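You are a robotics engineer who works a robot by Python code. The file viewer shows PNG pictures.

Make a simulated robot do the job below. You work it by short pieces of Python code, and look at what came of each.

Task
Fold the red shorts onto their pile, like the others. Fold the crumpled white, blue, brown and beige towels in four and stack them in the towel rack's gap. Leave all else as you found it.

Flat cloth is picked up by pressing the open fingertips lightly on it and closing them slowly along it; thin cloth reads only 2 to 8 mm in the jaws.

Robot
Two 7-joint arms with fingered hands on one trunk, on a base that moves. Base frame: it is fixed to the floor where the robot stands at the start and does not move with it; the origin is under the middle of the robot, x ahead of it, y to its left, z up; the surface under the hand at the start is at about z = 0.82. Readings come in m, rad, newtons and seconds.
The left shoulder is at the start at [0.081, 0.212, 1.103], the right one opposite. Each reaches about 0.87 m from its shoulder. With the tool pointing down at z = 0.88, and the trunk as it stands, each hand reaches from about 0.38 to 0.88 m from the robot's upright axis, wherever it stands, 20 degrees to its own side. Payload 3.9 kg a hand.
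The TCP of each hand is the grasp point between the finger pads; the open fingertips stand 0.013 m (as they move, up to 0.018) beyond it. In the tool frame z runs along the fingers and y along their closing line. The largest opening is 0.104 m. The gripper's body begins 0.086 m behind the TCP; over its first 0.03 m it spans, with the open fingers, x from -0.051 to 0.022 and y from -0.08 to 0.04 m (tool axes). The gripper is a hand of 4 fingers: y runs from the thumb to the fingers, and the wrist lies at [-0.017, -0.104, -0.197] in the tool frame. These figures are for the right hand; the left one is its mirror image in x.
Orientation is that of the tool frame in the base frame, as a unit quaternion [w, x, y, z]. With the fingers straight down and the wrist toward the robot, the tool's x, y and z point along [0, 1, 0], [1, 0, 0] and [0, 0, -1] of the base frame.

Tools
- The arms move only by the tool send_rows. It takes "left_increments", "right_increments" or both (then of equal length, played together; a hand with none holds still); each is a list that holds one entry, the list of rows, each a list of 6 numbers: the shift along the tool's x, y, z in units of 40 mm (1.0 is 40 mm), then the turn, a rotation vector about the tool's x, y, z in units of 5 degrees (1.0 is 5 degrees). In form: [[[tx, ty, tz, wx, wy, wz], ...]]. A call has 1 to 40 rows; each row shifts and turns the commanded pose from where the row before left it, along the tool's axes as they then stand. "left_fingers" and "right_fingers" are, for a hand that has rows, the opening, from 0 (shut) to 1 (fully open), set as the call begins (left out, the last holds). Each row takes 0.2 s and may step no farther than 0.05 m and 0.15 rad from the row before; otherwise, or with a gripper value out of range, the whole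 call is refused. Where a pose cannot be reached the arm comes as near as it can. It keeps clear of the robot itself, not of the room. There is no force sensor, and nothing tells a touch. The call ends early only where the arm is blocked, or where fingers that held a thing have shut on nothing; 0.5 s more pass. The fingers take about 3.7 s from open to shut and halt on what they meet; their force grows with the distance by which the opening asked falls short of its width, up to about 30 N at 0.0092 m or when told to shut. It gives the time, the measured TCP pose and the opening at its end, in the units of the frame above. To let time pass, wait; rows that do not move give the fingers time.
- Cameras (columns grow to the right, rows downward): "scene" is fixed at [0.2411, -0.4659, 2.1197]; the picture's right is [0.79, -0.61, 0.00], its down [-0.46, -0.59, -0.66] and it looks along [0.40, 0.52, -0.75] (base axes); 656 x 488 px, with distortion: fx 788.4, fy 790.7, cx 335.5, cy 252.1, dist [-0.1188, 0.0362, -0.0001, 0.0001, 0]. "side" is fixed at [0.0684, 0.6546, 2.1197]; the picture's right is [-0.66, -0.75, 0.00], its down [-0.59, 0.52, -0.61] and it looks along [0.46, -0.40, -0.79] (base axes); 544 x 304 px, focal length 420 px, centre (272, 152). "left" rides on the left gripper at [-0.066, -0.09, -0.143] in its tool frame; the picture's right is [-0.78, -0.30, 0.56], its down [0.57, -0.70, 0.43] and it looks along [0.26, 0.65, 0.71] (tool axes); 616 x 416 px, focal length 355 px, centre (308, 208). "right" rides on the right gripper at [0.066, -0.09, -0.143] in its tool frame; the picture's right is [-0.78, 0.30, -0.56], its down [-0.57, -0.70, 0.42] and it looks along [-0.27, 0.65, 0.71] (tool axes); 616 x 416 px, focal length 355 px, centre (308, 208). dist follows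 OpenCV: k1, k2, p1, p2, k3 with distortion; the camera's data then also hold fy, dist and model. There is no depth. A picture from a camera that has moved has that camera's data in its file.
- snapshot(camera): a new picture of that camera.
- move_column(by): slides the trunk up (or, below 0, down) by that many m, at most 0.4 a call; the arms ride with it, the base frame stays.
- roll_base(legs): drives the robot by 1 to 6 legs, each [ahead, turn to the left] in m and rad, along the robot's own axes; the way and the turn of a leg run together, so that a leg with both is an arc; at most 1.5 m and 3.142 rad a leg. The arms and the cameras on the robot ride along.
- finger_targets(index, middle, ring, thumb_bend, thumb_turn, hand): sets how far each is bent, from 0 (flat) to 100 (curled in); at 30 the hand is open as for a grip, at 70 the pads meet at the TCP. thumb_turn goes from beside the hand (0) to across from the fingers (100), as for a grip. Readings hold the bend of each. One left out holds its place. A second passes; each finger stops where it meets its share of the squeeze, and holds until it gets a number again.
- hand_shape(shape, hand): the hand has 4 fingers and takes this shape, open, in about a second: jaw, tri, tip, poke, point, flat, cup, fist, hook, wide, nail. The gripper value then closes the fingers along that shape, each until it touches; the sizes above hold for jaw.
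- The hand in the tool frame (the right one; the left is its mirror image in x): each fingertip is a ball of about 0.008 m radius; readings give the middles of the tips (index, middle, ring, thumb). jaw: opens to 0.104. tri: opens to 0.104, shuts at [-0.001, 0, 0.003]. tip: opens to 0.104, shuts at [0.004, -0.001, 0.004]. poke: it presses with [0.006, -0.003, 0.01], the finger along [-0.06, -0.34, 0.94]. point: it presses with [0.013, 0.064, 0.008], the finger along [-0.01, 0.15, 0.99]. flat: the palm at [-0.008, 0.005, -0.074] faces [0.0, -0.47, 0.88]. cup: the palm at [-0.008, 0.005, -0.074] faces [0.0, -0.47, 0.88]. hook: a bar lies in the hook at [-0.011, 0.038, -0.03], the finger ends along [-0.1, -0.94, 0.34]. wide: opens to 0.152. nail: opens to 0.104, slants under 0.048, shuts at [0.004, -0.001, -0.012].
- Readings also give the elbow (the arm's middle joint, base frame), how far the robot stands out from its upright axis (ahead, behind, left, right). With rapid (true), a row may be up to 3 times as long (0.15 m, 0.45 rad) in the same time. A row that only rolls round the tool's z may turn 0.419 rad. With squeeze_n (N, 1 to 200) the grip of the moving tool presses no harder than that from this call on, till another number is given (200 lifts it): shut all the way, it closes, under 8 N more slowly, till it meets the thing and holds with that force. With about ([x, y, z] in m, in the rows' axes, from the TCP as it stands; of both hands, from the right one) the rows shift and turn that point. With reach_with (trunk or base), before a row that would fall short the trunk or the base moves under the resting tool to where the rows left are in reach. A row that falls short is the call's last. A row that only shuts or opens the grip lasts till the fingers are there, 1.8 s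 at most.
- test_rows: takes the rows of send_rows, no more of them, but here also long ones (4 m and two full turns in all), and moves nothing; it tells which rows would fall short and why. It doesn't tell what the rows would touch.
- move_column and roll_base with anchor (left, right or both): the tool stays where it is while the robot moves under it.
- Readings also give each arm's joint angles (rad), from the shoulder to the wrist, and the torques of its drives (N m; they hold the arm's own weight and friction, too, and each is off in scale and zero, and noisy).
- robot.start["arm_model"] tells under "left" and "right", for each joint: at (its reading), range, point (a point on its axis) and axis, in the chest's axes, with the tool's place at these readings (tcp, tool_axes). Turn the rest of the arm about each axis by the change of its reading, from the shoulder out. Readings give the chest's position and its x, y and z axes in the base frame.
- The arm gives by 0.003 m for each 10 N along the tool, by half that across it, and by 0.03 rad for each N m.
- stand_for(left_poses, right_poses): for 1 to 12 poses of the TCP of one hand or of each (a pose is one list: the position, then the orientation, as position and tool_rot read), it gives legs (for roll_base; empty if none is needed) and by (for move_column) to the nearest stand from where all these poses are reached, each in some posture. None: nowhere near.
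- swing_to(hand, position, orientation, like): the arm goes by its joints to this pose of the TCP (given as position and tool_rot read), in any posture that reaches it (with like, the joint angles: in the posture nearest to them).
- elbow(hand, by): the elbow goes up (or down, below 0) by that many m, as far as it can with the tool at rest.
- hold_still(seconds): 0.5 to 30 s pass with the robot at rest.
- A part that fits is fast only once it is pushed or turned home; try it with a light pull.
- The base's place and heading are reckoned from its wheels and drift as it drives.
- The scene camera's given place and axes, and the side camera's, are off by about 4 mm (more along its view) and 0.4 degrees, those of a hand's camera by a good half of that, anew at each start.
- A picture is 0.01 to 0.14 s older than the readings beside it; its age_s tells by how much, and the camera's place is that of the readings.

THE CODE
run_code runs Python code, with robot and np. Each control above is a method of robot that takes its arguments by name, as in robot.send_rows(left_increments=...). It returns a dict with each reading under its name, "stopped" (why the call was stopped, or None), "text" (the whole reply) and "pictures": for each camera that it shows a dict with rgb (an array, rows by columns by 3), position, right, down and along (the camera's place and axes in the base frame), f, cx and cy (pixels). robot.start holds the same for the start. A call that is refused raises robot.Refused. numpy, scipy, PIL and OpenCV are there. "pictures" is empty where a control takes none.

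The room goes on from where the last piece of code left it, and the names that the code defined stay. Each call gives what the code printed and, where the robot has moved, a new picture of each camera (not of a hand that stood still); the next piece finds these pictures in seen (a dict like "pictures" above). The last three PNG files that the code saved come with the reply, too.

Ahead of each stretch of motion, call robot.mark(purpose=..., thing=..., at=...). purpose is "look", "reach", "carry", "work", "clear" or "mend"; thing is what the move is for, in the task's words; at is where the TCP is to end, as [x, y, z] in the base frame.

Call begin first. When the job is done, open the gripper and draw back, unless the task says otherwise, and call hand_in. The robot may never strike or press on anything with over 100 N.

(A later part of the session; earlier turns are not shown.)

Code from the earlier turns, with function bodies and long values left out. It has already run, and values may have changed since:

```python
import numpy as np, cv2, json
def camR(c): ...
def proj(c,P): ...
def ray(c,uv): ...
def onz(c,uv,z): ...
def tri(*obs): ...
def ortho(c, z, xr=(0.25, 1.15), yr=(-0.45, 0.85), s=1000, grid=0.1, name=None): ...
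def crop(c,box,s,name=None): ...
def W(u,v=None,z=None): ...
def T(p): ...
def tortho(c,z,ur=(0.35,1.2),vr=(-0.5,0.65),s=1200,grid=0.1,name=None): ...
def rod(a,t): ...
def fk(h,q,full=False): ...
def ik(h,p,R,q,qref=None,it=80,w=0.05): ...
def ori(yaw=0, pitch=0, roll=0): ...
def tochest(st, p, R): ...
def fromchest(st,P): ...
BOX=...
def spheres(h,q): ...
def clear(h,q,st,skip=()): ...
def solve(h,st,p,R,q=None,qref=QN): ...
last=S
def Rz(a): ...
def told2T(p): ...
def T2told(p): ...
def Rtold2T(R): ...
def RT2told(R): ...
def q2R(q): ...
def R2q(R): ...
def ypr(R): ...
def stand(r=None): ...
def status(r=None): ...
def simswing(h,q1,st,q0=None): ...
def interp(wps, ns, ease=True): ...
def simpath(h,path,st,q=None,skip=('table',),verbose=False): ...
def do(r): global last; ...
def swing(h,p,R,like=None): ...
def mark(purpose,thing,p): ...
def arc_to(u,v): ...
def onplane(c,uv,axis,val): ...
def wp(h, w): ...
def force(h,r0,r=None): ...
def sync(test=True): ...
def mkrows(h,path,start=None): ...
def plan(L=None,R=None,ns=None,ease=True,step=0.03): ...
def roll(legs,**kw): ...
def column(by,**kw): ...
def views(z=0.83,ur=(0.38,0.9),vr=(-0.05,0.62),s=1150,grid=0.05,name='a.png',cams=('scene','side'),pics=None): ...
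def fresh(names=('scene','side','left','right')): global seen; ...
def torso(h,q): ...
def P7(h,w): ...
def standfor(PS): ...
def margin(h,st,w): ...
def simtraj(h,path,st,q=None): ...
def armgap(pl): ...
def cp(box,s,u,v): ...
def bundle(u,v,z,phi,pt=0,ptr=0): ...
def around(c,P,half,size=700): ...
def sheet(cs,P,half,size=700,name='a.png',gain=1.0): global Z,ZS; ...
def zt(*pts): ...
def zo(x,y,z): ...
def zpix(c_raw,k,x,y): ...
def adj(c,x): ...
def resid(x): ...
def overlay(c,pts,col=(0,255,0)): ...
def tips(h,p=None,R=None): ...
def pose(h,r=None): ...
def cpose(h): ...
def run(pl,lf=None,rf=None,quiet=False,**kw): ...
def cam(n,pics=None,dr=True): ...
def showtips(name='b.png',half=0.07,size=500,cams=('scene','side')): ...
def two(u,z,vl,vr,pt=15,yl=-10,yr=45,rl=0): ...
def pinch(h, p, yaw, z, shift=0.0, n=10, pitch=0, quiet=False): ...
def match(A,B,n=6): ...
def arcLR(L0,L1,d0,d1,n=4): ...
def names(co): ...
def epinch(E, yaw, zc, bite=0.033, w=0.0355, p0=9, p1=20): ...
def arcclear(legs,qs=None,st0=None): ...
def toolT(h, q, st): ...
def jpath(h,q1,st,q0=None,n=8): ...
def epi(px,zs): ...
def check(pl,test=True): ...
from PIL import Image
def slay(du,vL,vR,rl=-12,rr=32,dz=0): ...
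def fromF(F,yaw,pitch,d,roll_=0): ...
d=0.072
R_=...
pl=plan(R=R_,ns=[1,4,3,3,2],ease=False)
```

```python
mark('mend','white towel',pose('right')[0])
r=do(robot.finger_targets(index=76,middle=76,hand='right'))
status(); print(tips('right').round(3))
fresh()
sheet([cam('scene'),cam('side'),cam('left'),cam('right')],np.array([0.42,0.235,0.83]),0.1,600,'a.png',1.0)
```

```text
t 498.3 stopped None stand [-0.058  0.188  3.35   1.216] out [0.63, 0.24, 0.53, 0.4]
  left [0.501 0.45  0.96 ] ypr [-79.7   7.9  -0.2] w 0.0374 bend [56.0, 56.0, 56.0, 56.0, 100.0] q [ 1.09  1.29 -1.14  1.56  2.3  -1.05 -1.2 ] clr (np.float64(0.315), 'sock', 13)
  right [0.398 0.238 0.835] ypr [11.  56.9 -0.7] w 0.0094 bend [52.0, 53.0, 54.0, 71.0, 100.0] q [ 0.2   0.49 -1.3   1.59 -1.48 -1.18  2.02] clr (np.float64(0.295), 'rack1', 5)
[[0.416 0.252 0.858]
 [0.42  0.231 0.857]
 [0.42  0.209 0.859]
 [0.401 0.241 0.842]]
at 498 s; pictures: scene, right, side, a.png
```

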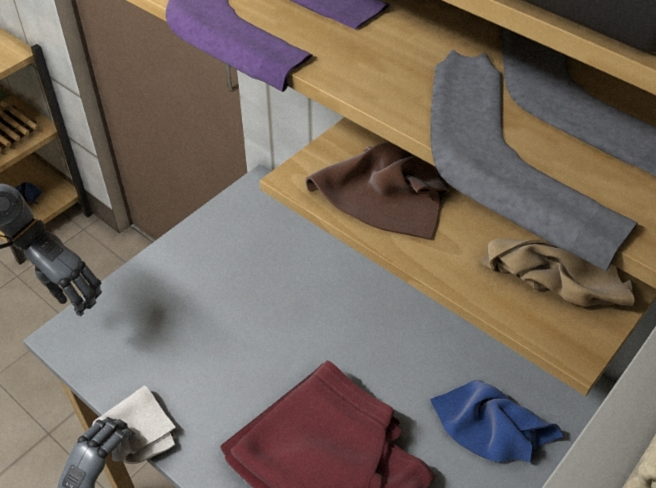

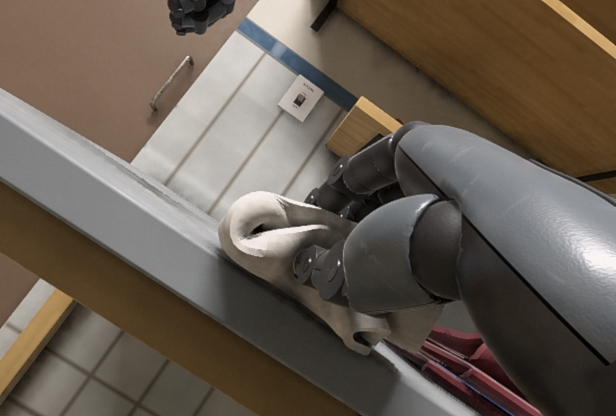

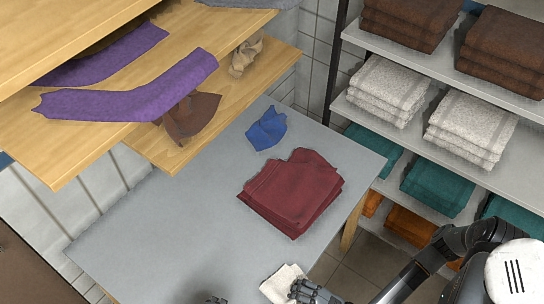

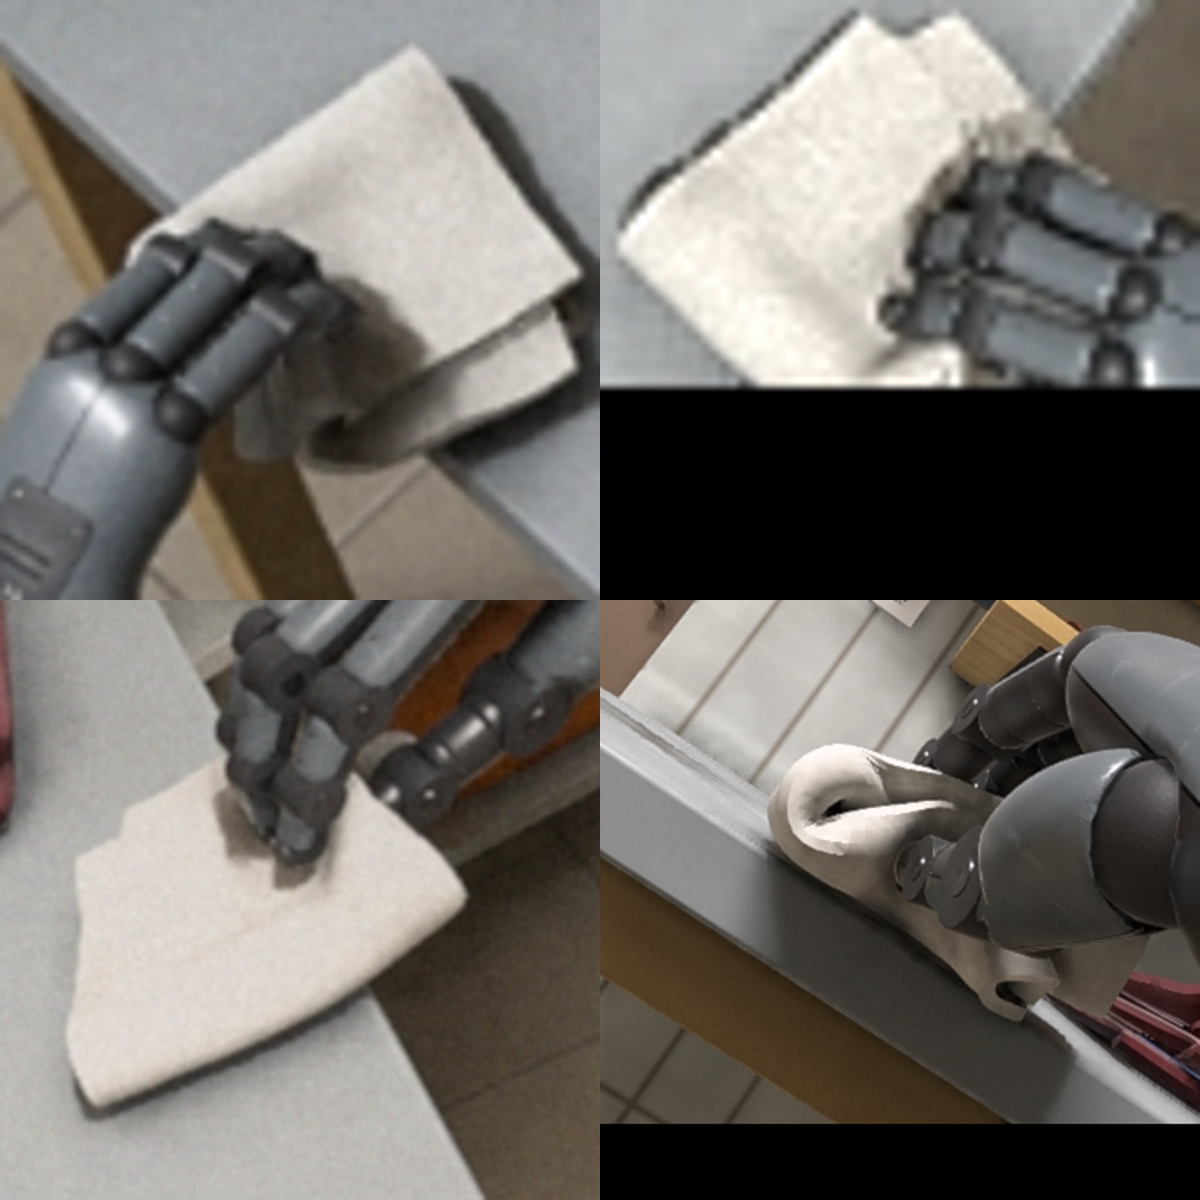

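```python
print(r['text'][r['text'].find('right_position'):][:900])
pl=plan(R=[(0.402,0.238,0.858,11,57,0),(0.43,0.238,0.895,11,57,0),(0.45,0.236,0.93,11,57,0)],ns=[3,3,3])
if check(pl):
    mark('carry','white towel',(0.45,0.236,0.93))
    run(pl)
    print(tips('right').round(3))
    fresh()
    sheet([cam('scene'),cam('side'),cam('left'),cam('right')],np.array([0.49,0.235,0.91]),0.1,600,'a.png',1.0)
```

```text
right_position: [0.3383, 0.3072, 0.8345]
right_tool_rot: [0.267, 0.487, 0.732, 0.394]
right_width: 0.0094
right_shape: fingers
right_bend: [52.0, 53.0, 54.0, 71.0, 100.0]
right_fingertips: [[0.0098, 0.0308, 0.0035], [-0.0115, 0.03, 0.0043], [-0.0326, 0.029, 0.0004], [0.0019, 0.0084, -0.0016]]
right_joint angles: [0.199, 0.49, -1.295, 1.592, -1.478, -1.183, 2.019]
right_joint torques: [7.35, -2.02, 2.36, 6.96, -0.7, -0.36, 0.36]
right_elbow: [0.126, -0.12, 0.9549]
trunk travel left (down, up): [-0.669, 0.271]
robot x, y, heading: [-0.0974, 0.1635, 0.273]
stands out: [0.63, 0.24, 0.53, 0.4]
chest position: [-0.0969, 0.1622, 1.2165]
chest axes: [[0.9639, 0.2664, -0.0001], [-0.2664, 0.9639, -0.0001], [0.0001, 0.0001, 1.0]]
right 9 rows; max step 0.017 0.008 [ 0.27  0.54 -1.16  1.82 -1.28 -1.08  1.79] err 0.0002 clr 0.287 ('rack1', 5, 7)
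arm gap 0.18 8 [20, 20]
every row is in reach
t 500.5 stopped None
  right [0.449 0.237 0.929] err [-0.6  0.6 -1.2] ypr [11.6 56.8 -0.8] w 0.0094 bend [52, 53, 54, 71] q [ 0.3  0.5 -1.2  1.8 -1.3 -1.1  1.8] clr 0.287 rack1
[[0.467 0.25  0.953]
 [0.471 0.229 0.952]
 [0.472 0.208 0.953]
 [0.452 0.239 0.937]]
at 501 s; pictures: scene, right, side, a.png
```

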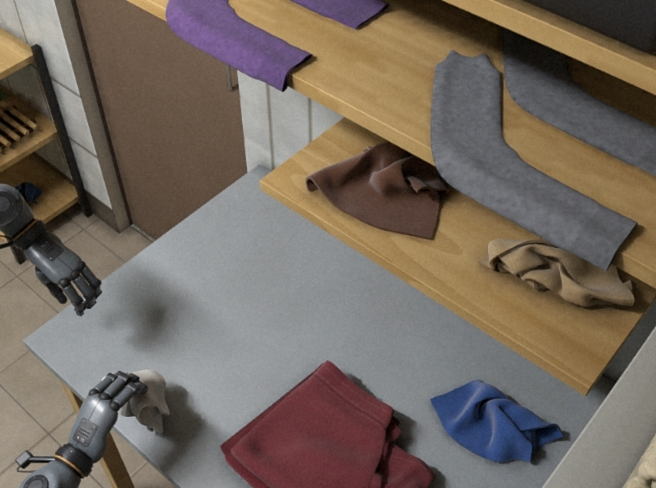

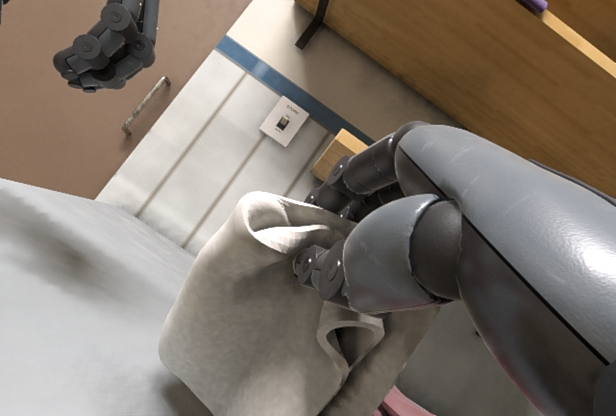

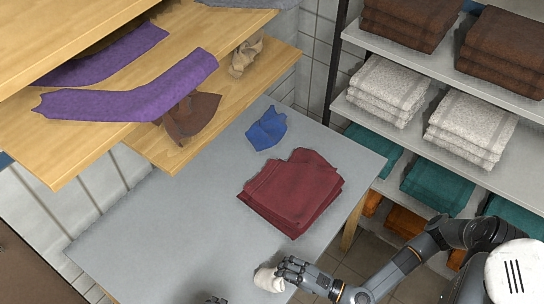

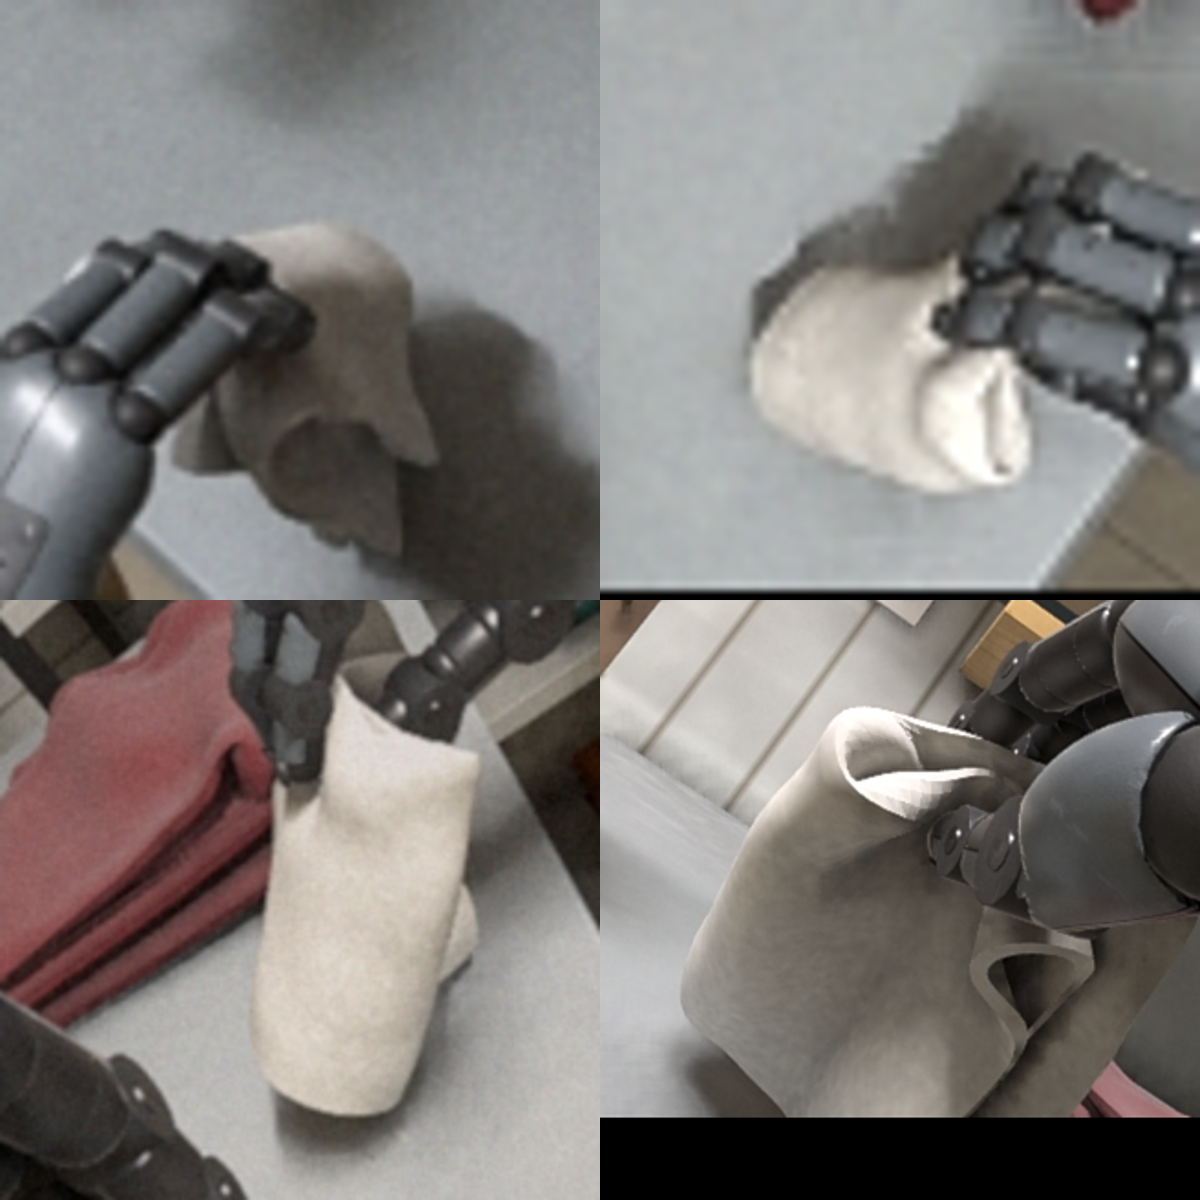

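```python
def predcam(h,p,Rm):
    c=dict(cam(h)); P0_,R0_=pose(h)
    M=Rm@R0_.T
    c['position']=np.array(p)+M@(c['position']-P0_)
    for k in ('right','down','along'): c[k]=M@np.array(c[k])
    return c
def turned(w,dh,st=None):
    st=st or stand(); c=np.array([st[0],st[1],0]); p=c+Rz(dh)@(np.array(w[:3])-c); return (float(p[0]),float(p[1]),float(p[2]),w[3]+dh,w[4],w[5])
print(Rz(90).round(2))
DH=-80
Rr=(-0.07,-0.35,1.05,-80,55,0); Ll=(0.17,-0.33,1.09,-118,20,0)
R0p=turned(Rr,-DH); L0p=turned(Ll,-DH); print(np.round(R0p,3),np.round(L0p,3))
c=predcam('left',Ll[:3],ori(*Ll[3:])); print(c['position'])
print(proj(c,np.array([[-0.09,-0.55,0.87],[-0.09,-0.70,0.87],[0.09,-0.55,0.87],[-0.3,-0.48,0.87],[-0.09,-0.6,1.0]])).round())
pl=plan(L=[L0p],R=[R0p],ns=[10])
ok=check(pl)
qs={h:simpath(h,pl[h],stand())[0] for h in pl}
print(arcclear([[0,np.radians(DH)]],qs))
```

```text
[[ 0. -1.  0.]
 [ 1.  0.  0.]
 [ 0.  0.  1.]]
[ 0.47   0.082  1.05   0.    55.     0.   ] [  0.492   0.322   1.09  -38.     20.      0.   ]
[ 0.174 -0.181  1.193]
[[452. 168.]
 [386. 161.]
 [376. 264.]
 [581.  61.]
 [383. 101.]]
left 10 rows; max step 0.024 0.099 [ 1.27  1.55 -1.34  2.32  0.95 -0.45  0.8 ] err 0.0002 clr 0.294 ('low', 19, 6)
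right 10 rows; max step 0.025 0.025 [ 0.16  0.92 -0.86  2.3  -0.91 -1.17  1.55] err 0.0 clr 0.227 ('rack1', 5, 9)
arm gap 0.172 0 [20, 20]
every row is in reach
({'left': (0.107, 'rack2', 19, -77), 'right': (0.155, 'rack2', 19, -69)}, array([ -0.058,   0.188, -76.65 ,   1.216]))
at 502 s; pictures: scene, side
```

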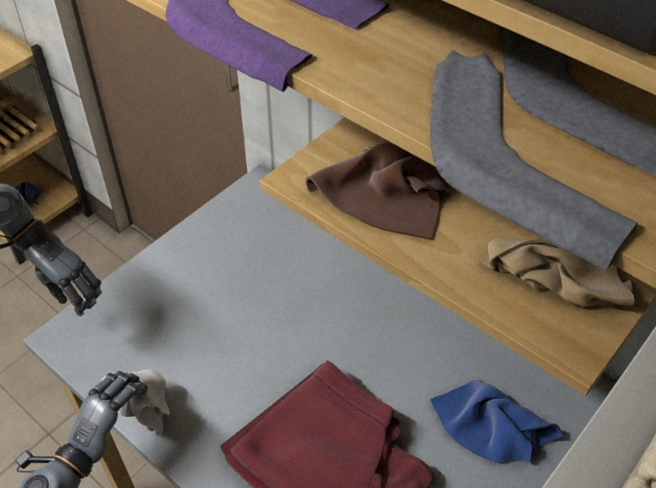

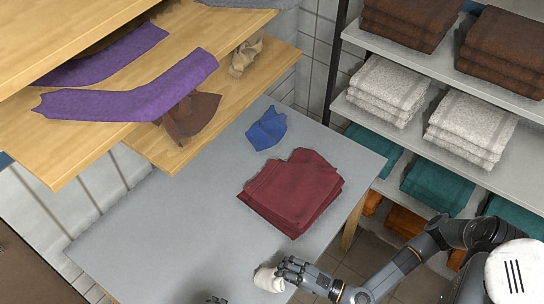

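```python
pl=plan(L=[(0.497,0.40,1.02,-62,14,0),L0p],R=[(0.46,0.19,1.01,7,56,0),R0p],ns=[5,6])
if check(pl):
    mark('carry','white towel',Rr[:3])
    run(pl)
    print('width',last['right_width'])
    fresh(['right','left','scene'])
    sheet([cam('scene'),cam('right')],pose('right')[0]+[0.03,0,-0.03],0.1,500,'a.png',1.0)
```

```text
left 11 rows; max step 0.021 0.088 [ 1.27  1.55 -1.34  2.32  0.95 -0.45  0.8 ] err 0.0001 clr 0.294 ('low', 19, 8)
right 11 rows; max step 0.024 0.025 [ 0.14  0.9  -0.84  2.3  -0.92 -1.15  1.54] err 0.0 clr 0.227 ('rack1', 5, 10)
arm gap 0.165 4 [20, 20]
every row is in reach
t 504.2 stopped None
  left [0.492 0.322 1.089] err [ 0.6 -0.3 -0.5] ypr [-37.9  19.9  -0.5] w 0.0374 bend [56, 56, 56, 56] q [ 1.3  1.5 -1.3  2.3  1.  -0.4  0.7] clr 0.288 low
  right [0.469 0.084 1.05 ] err [-0.8  1.4 -0.3] ypr [ 0.9 55.1 -0.8] w 0.0094 bend [52, 53, 55, 71] q [ 0.1  0.9 -0.8  2.3 -0.9 -1.1  1.5] clr 0.227 rack1
width 0.0094
at 505 s; pictures: scene, right, left, side, a.png
```

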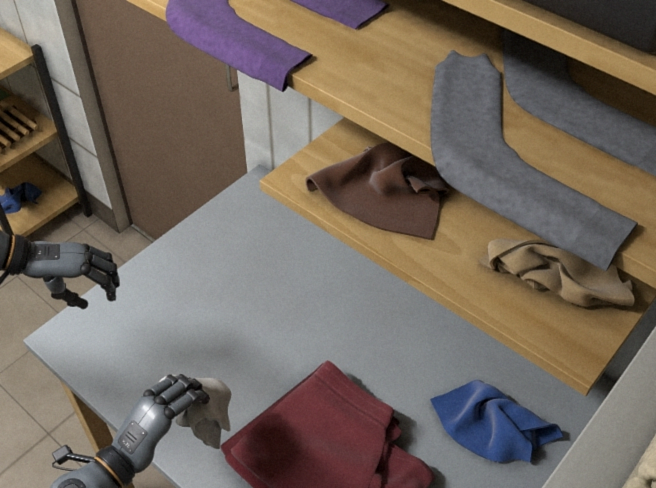

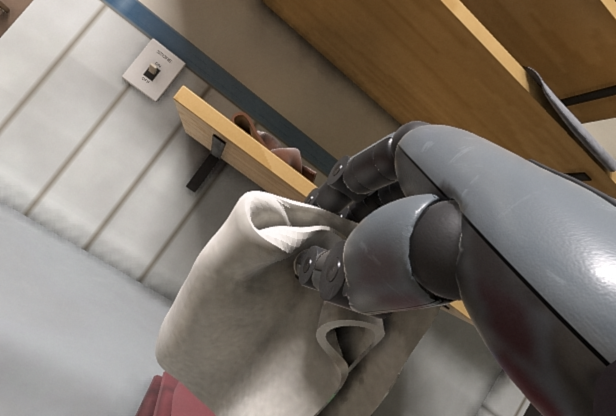

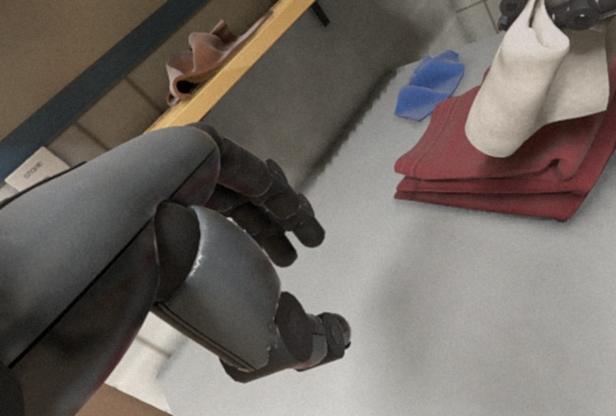

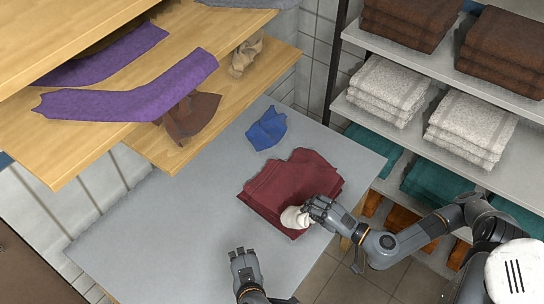

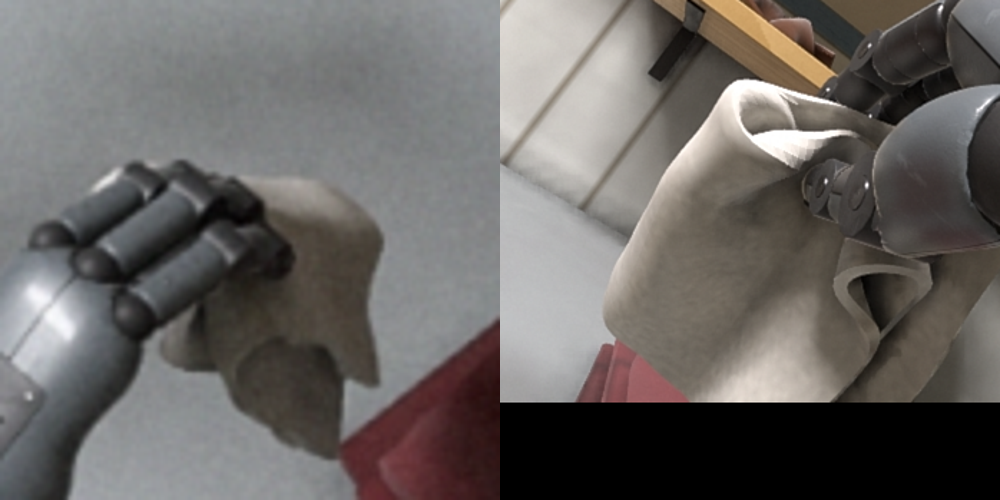

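```python
fresh()
sheet([cam('scene'),cam('side'),cam('left'),cam('right')],pose('right')[0]+[0.01,0,-0.03],0.1,650,'a.png',1.3)
```

```text
at 505 s; pictures: a.png
```

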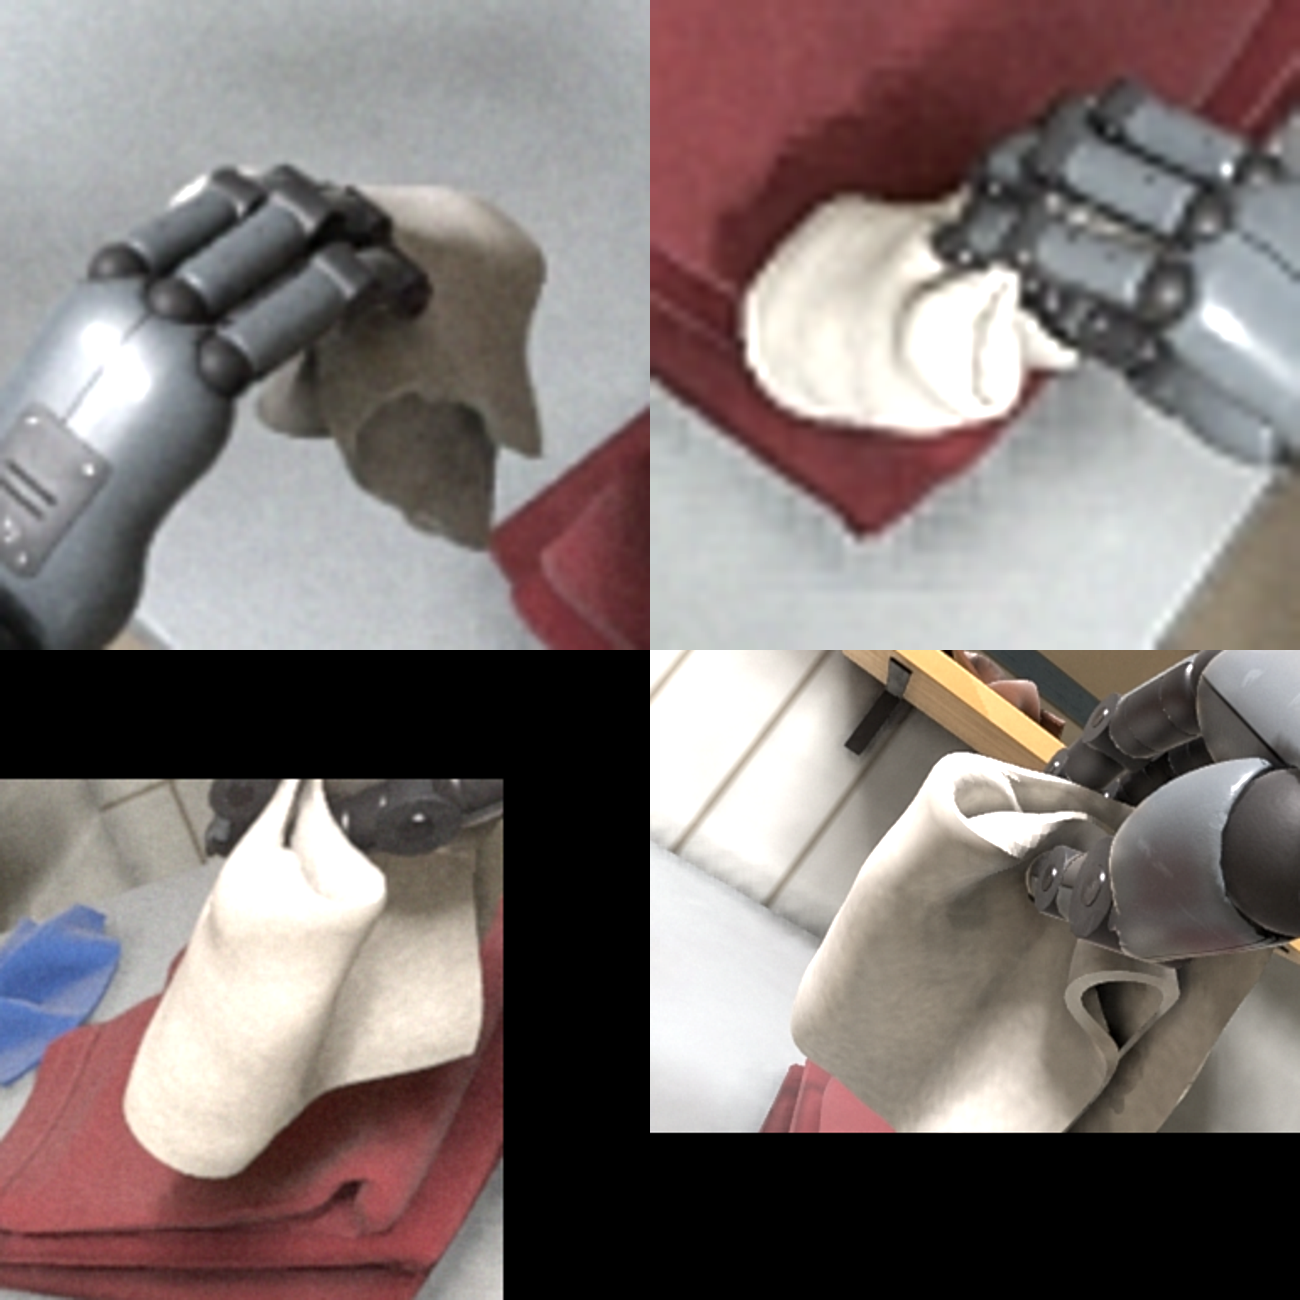

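```python
print(zt((475,1053),(1078,358),(262,410)), zt((180,1165),(748,330)))
mark('carry','white towel',Rr[:3])
r=roll([[0,np.radians(DH)]])
fresh()
ims=[cam(n)['rgb'] for n in ('left','right')]
Image.fromarray(np.hstack(ims)).save('a.png')
```

```text
(array([0.451, 0.081, 0.999]), array([0.015, 0.018, 0.008])) (array([0.557, 0.088, 0.948]), array([0.004, 0.004]))
t 508.8 stopped None stand [ -0.057   0.188 -76.416   1.216] out [0.63, 0.24, 0.55, 0.5]
  left [ 0.173 -0.344  1.09 ] ypr [-117.8   19.9   -0.5] w 0.0374 bend [56.0, 56.0, 56.0, 56.0, 100.0] q [ 1.27  1.54 -1.34  2.29  1.02 -0.44  0.73] clr (np.float64(0.1), 'rack2', 19)
  right [-0.066 -0.35   1.05 ] ypr [-79.1  55.2  -0.7] w 0.0094 bend [53.0, 53.0, 55.0, 71.0, 100.0] q [ 0.14  0.88 -0.84  2.3  -0.93 -1.14  1.52] clr (np.float64(0.157), 'rack2', 19)
at 509 s; pictures: scene, right, left, side, a.png
```

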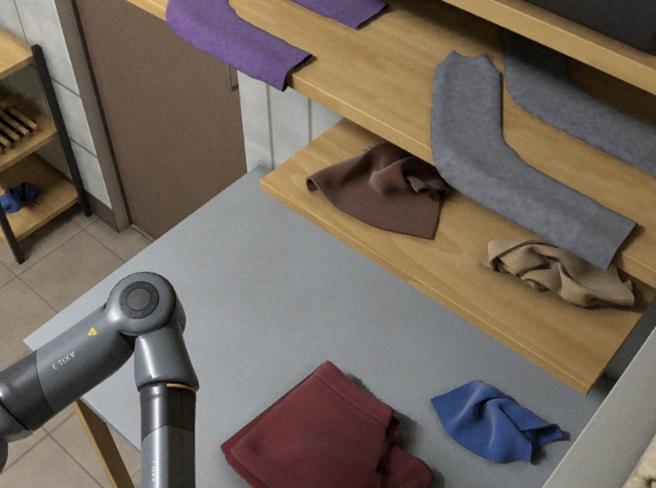

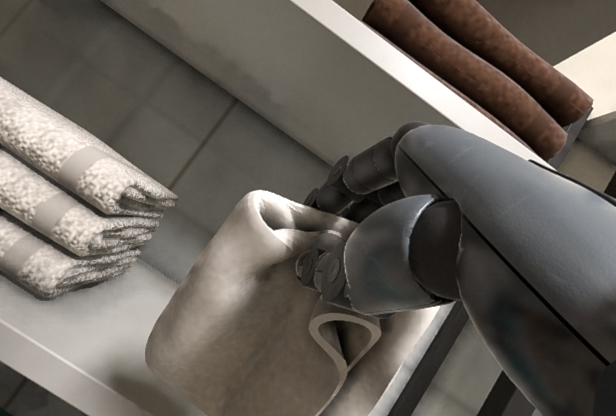

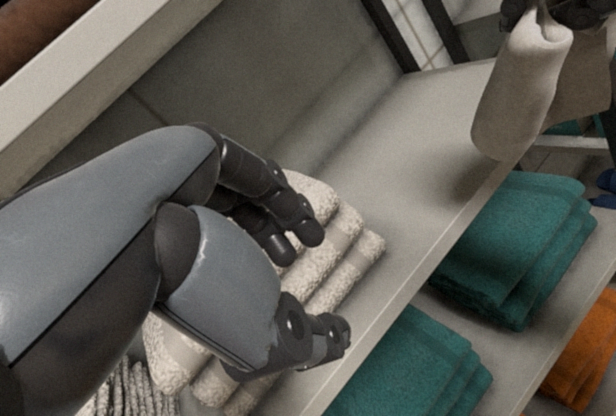

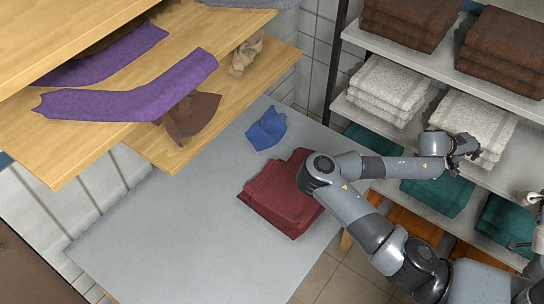

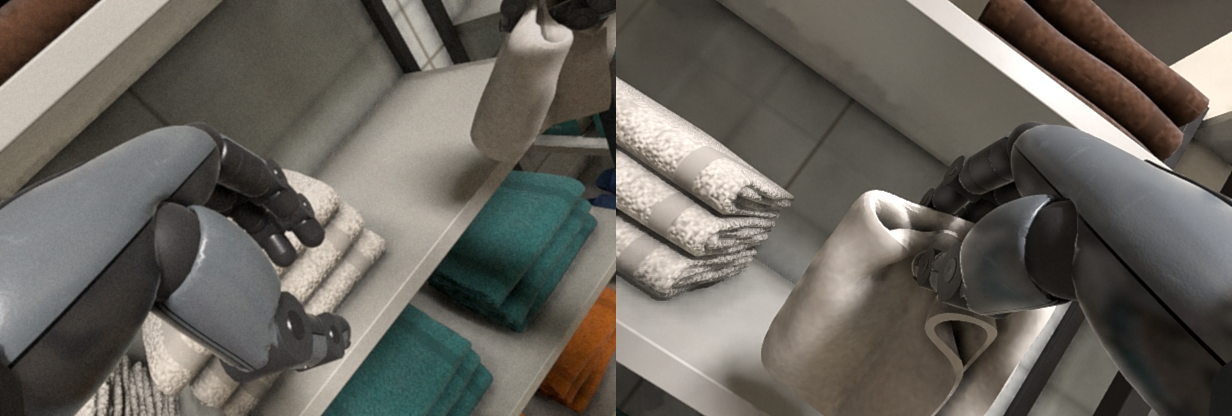

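```python
cl,cr,cs=cam('left'),cam('right'),cam('side')
def plane_line(c,a,b):
    n=np.cross(ray(c,a),ray(c,b)); n/=np.linalg.norm(n); return n,n@c['position']
def line2(c1,a1,b1,c2,a2,b2,us=(-0.1,0.1,0.3)):
    n1,d1=plane_line(c1,a1,b1); n2,d2=plane_line(c2,a2,b2)
    for u in us:
        A=np.array([n1[1:],n2[1:]]); b=np.array([d1-n1[0]*u,d2-n2[0]*u]); print(u,np.linalg.solve(A,b).round(4))
crop(cl,(250,0,616,416),3,'a.png'); crop(cr,(0,150,330,416),3.5,'b.png'); crop(cs,(310,60,544,260),4,'c.png')
```

```text
at 509 s; pictures: a.png, b.png, c.png
```

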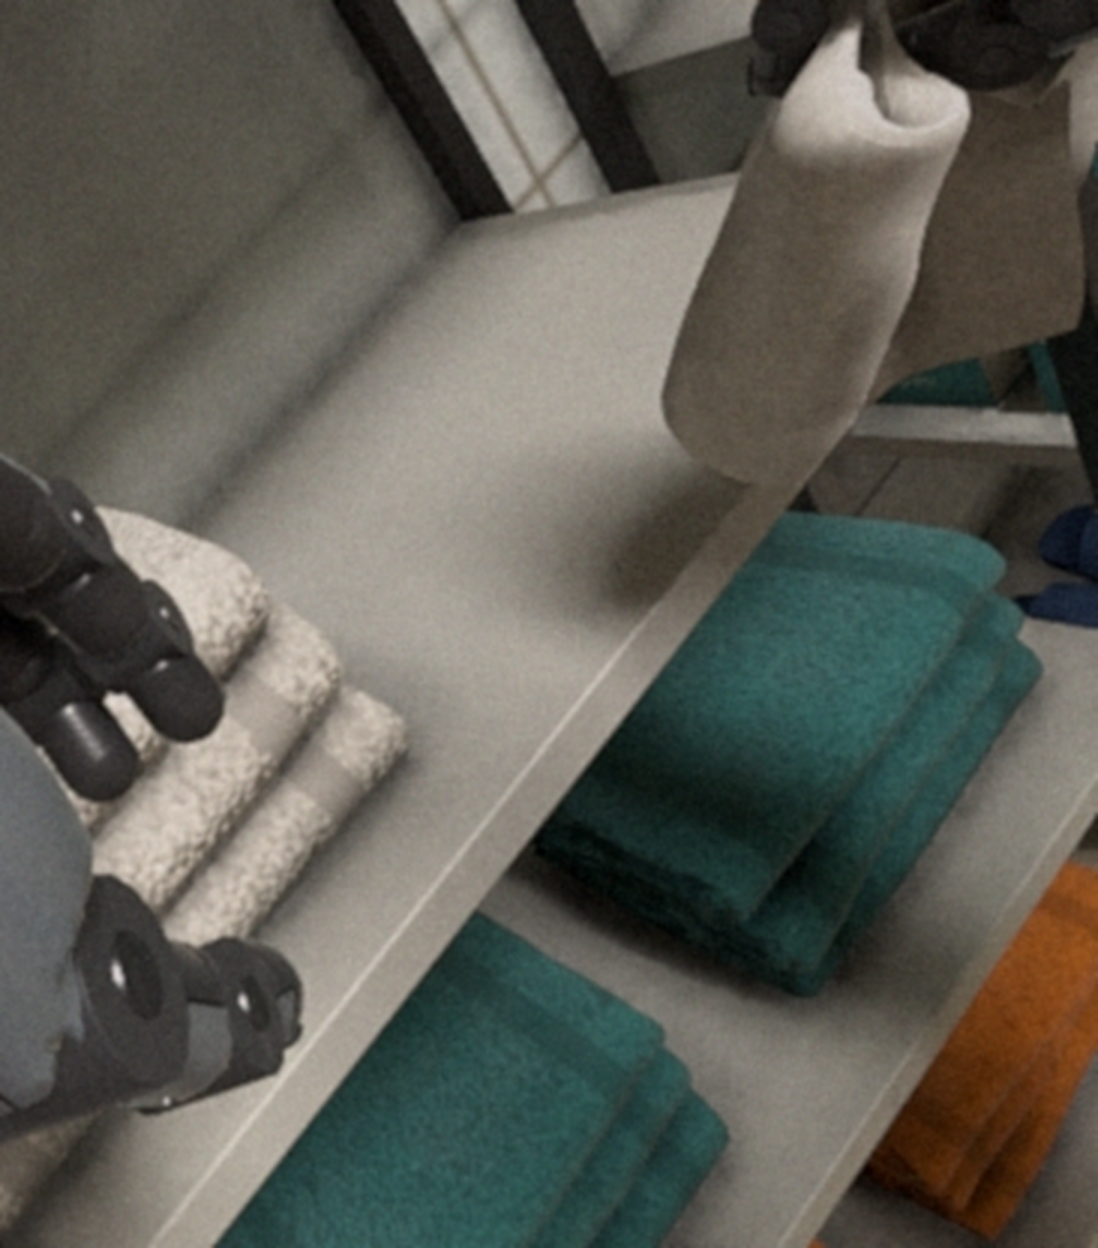

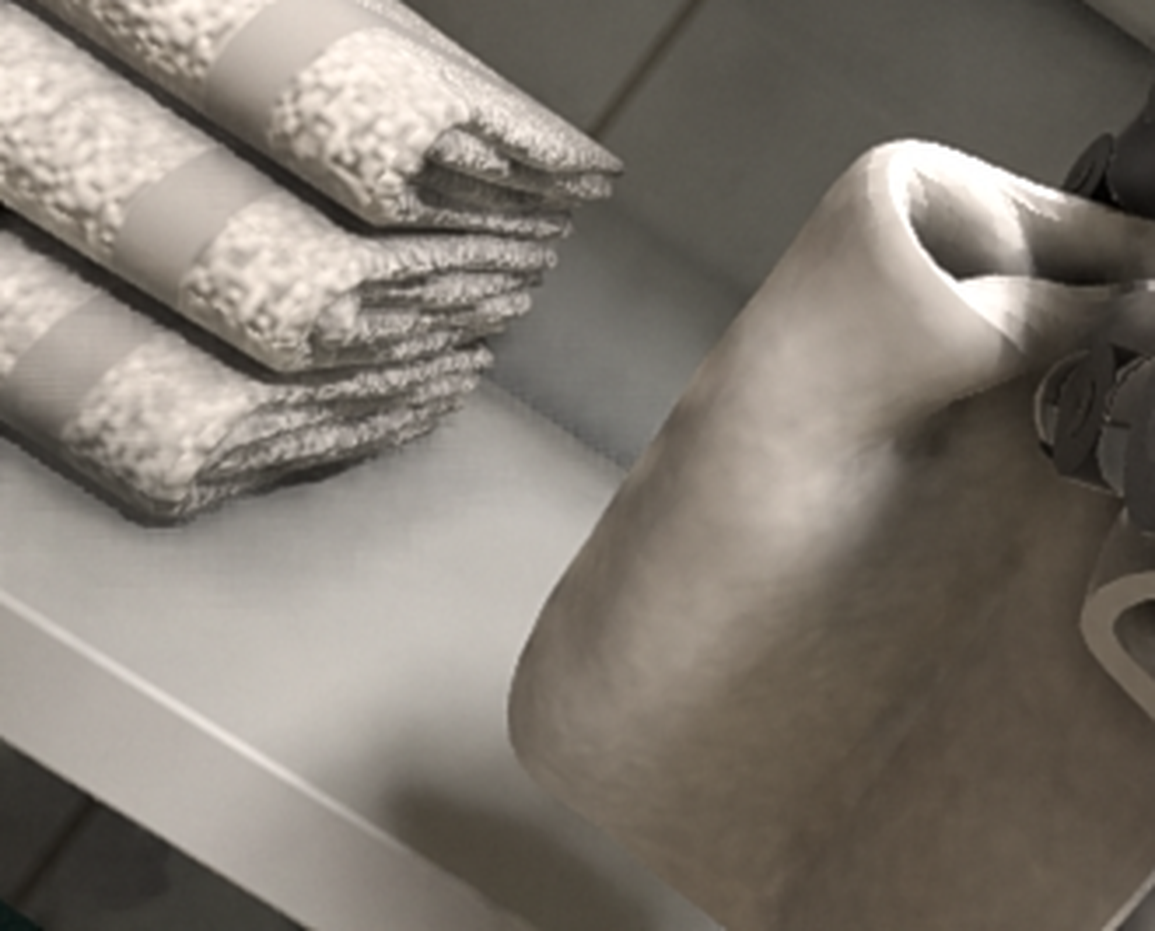

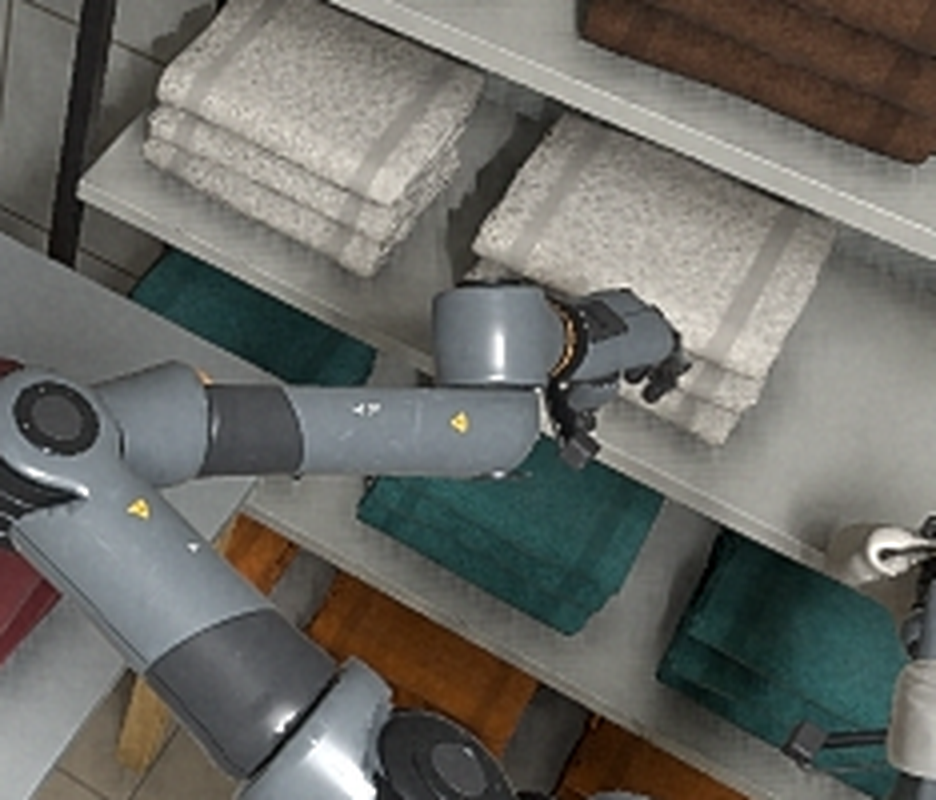

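```python
fa=lambda x,y:(250+x/3,y/3); fb=lambda x,y:(x/3.5,150+y/3.5); fc=lambda x,y:(310+x/4,60+y/4)
print('stack corner',tri((cl,fa(405,745)),(cr,fb(175,505)),(cs,fc(718,441))))
print('stack corner l,r',tri((cl,fa(405,745)),(cr,fb(175,505))))
print('front top edge l-r'); line2(cl,fa(150,1245),fa(650,612),cr,fb(0,597),fb(400,845))
print('front top edge s-r'); line2(cs,fc(80,182),fc(820,552),cr,fb(0,597),fb(400,845))
for z in (0.86,0.87,0.88):
    print(z,'far right corner',onz(cl,fa(460,222),z).round(3),'right edge',onz(cl,fa(730,178),z).round(3),'back',onz(cl,fa(205,520),z).round(3),onz(cr,fb(620,465),z).round(3),'front',onz(cl,fa(650,612),z).round(3),onz(cl,fa(150,1245),z).round(3),onz(cr,fb(0,597),z).round(3),onz(cr,fb(400,845),z).round(3),onz(cs,fc(820,552),z).round(3))
    print('   stack base',onz(cr,fb(165,525),z).round(3),onz(cr,fb(430,437),z).round(3))
```

```text
stack corner (array([ 0.084, -0.525,  0.905]), array([0.005, 0.002, 0.006]))
stack corner l,r (array([ 0.081, -0.523,  0.907]), array([0.002, 0.002]))
front top edge l-r
-0.1 [-0.485  0.885]
0.1 [-0.49   0.882]
0.3 [-0.495  0.879]
front top edge s-r
-0.1 [-0.474  0.892]
0.1 [-0.473  0.892]
0.3 [-0.472  0.892]
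0.86 far right corner [-0.376 -0.933  0.86 ] right edge [-0.363 -0.674  0.86 ] back [-0.035 -0.919  0.86 ] [ 0.038 -0.996  0.86 ] front [-0.039 -0.51   0.86 ] [ 0.292 -0.514  0.86 ] [ 0.106 -0.531  0.86 ] [-0.013 -0.532  0.86 ] [-0.026 -0.502  0.86 ]
   stack base [ 0.11  -0.611  0.86 ] [ 0.108 -0.834  0.86 ]
0.87 far right corner [-0.36  -0.911  0.87 ] right edge [-0.346 -0.659  0.87 ] back [-0.029 -0.897  0.87 ] [ 0.035 -0.955  0.87 ] front [-0.032 -0.501  0.87 ] [ 0.289 -0.504  0.87 ] [ 0.099 -0.513  0.87 ] [-0.014 -0.513  0.87 ] [-0.024 -0.493  0.87 ]
   stack base [ 0.103 -0.589  0.87 ] [ 0.101 -0.8    0.87 ]
0.88 far right corner [-0.343 -0.889  0.88 ] right edge [-0.33  -0.645  0.88 ] back [-0.023 -0.876  0.88 ] [ 0.031 -0.913  0.88 ] front [-0.026 -0.491  0.88 ] [ 0.285 -0.495  0.88 ] [ 0.092 -0.495  0.88 ] [-0.015 -0.495  0.88 ] [-0.022 -0.484  0.88 ]
   stack base [ 0.096 -0.566  0.88 ] [ 0.094 -0.767  0.88 ]
at 509 s; pictures: none, as the robot has not moved
```

```python
BOX['rack1']=((-0.33,-0.9,0.858),(0.76,-0.478,0.889))
BOX['stackW']=((0.08,-0.78,0.887),(0.72,-0.52,1.01))
def fromP(P,yaw,pitch,roll_=0,off=(0,0.019,0.001)):
    Rm=ori(yaw,pitch,roll_); p=np.array(P,float)-Rm@np.array(off); return (float(p[0]),float(p[1]),float(p[2]),yaw,pitch,roll_)
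Ra=[fromP((-0.15,-0.53,1.04),-78,60),fromP((-0.20,-0.715,1.0),-76,62)]
Rb=[fromP((-0.18,-0.72,0.972),-74,60),fromP((-0.15,-0.70,0.957),-72,55),fromP((-0.135,-0.66,0.942),-70,47),fromP((-0.13,-0.62,0.929),-68,38)]
pl=plan(R=Ra+Rb,ns=[7,8,3,4,4,4])
ok=check(pl)
```

```text
right 30 rows; max step 0.032 0.049 [ 0.83  1.06 -1.25  1.25 -0.95 -0.3   2.46] err 0.1075 clr -0.048 ('post2', 13, 12)
arm gap 0.211 0 [21, 21]
every row is in reach
at 509 s; pictures: scene, side
```

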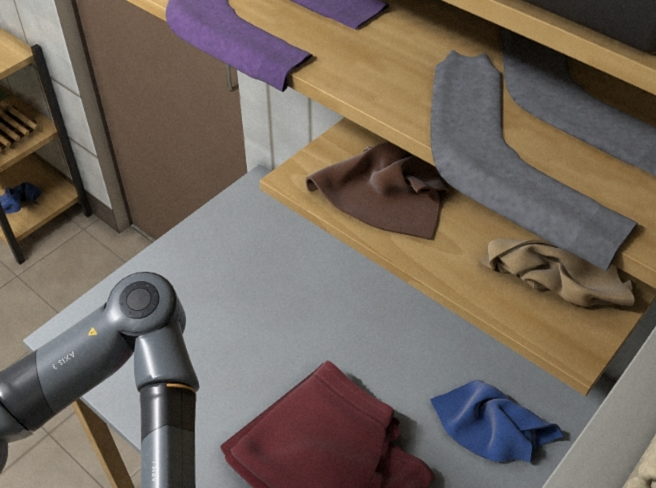

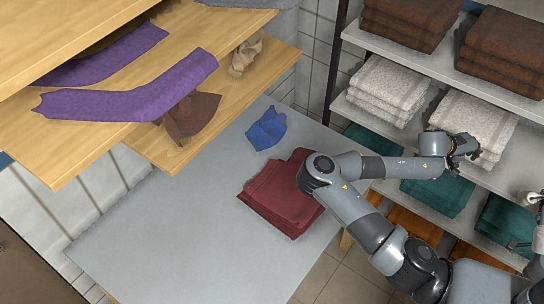

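```python
Ra=[fromP((-0.12,-0.53,1.04),-84,59),fromP((-0.165,-0.715,1.0),-88,60)]
Rb=[fromP((-0.15,-0.72,0.972),-86,58),fromP((-0.125,-0.70,0.957),-82,54),fromP((-0.113,-0.66,0.942),-77,47),fromP((-0.11,-0.62,0.929),-73,38)]
st=stand(); q=np.array(last['right_joint angles'])
for w in Ra+Rb:
    q,e=solve('right',st,*wp('right',w),q=q,qref=q); print(np.round(w,3),q.round(2),round(e,4),clear('right',q,st),clear('right',q,st,('rack1',)))
```

```text
[ -0.121  -0.519   1.024 -84.     59.      0.   ] [ 0.33  0.89 -0.71  1.77 -0.94 -0.85  1.84] 0.0001 (np.float64(0.093), 'rack2', 19) (np.float64(0.093), 'rack2', 19)
[ -0.165  -0.705   0.984 -88.     60.      0.   ] [ 0.82  0.7  -0.91  0.79 -1.27 -0.59  2.5 ] 0.0 (np.float64(0.003), 'post2', 12) (np.float64(0.003), 'post2', 12)
[ -0.151  -0.709   0.956 -86.     58.      0.   ] [ 0.86  0.64 -0.98  0.66 -1.35 -0.56  2.64] 0.0 (np.float64(0.006), 'post2', 12) (np.float64(0.006), 'post2', 12)
[ -0.127  -0.688   0.942 -82.     54.      0.   ] [ 0.81  0.67 -0.97  0.79 -1.28 -0.5   2.54] 0.0 (np.float64(0.001), 'rack1', 13) (np.float64(0.018), 'post2', 12)
[ -0.116  -0.647   0.929 -77.     47.      0.   ] [ 0.73  0.8  -1.    1.06 -1.01 -0.44  2.28] 0.0001 (np.float64(0.013), 'rack1', 13) (np.float64(0.033), 'post2', 13)
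[ -0.115  -0.605   0.918 -73.     38.      0.   ] [ 0.78  0.97 -1.18  1.31 -0.61 -0.45  2.06] 0.0001 (np.float64(0.032), 'rack1', 22) (np.float64(0.047), 'post2', 13)
at 509 s; pictures: none, as the robot has not moved
```

```python
Ra=[fromP((-0.11,-0.53,1.04),-88,58),fromP((-0.15,-0.705,1.0),-96,58)]
Rb=[fromP((-0.14,-0.712,0.973),-94,56),fromP((-0.118,-0.692,0.958),-88,52),fromP((-0.107,-0.65,0.943),-80,46),fromP((-0.105,-0.607,0.929),-74,38)]
st=stand(); q=np.array(last['right_joint angles'])
for w in Ra+Rb:
    q,e=solve('right',st,*wp('right',w),q=q,qref=q); print(np.round(w,3),q.round(2),round(e,4),clear('right',q,st),clear('right',q,st,('rack1',)))
pl=plan(R=Ra,ns=[7,8])
if check(pl):
    mark('carry','white towel',Ra[-1][:3])
    run(pl)
    fresh(['left','right','side'])
    sheet([cam('left'),cam('right')],np.array([-0.14,-0.68,0.94]),0.12,650,'a.png',1.3)
```

```text
[ -0.11   -0.519   1.024 -88.     58.      0.   ] [ 0.37  0.82 -0.74  1.76 -0.89 -0.96  1.74] 0.0 (np.float64(0.092), 'rack2', 19) (np.float64(0.092), 'rack2', 19)
[ -0.149  -0.694   0.984 -96.     58.      0.   ] [ 0.79  0.6  -0.84  0.86 -1.03 -0.73  2.14] 0.0001 (np.float64(0.012), 'rack1', 13) (np.float64(0.062), 'post2', 12)
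[ -0.139  -0.701   0.958 -94.     56.      0.   ] [ 0.82  0.56 -0.89  0.73 -1.08 -0.67  2.25] 0.0 (np.float64(-0.004), 'rack1', 13) (np.float64(0.059), 'post2', 12)
[ -0.118  -0.68    0.944 -88.     52.      0.   ] [ 0.76  0.61 -0.89  0.88 -1.02 -0.6   2.18] 0.0 (np.float64(-0.002), 'rack1', 13) (np.float64(0.063), 'post2', 12)
[ -0.109  -0.636   0.93  -80.     46.      0.   ] [ 0.67  0.75 -0.92  1.14 -0.84 -0.52  2.03] 0.0001 (np.float64(0.022), 'rack1', 13) (np.float64(0.065), 'post2', 12)
[ -0.109  -0.592   0.918 -74.     38.      0.   ] [ 0.67  0.93 -1.04  1.38 -0.55 -0.5   1.87] 0.0001 (np.float64(0.032), 'rack1', 22) (np.float64(0.073), 'post2', 13)
right 15 rows; max step 0.029 0.026 [ 0.77  0.58 -0.8   0.85 -1.06 -0.72  2.13] err 0.0 clr 0.011 ('rack1', 13, 14)
arm gap 0.205 0 [21, 21]
every row is in reach
t 512.8 stopped None
  right [-0.148 -0.694  0.985] err [1.  0.  0.1] ypr [-95.1  57.8  -0.6] w 0.0094 bend [53, 53, 55, 71] q [ 0.8  0.6 -0.8  0.9 -1.1 -0.7  2.1] clr 0.012 rack1
at 513 s; pictures: scene, right, side, a.png
```

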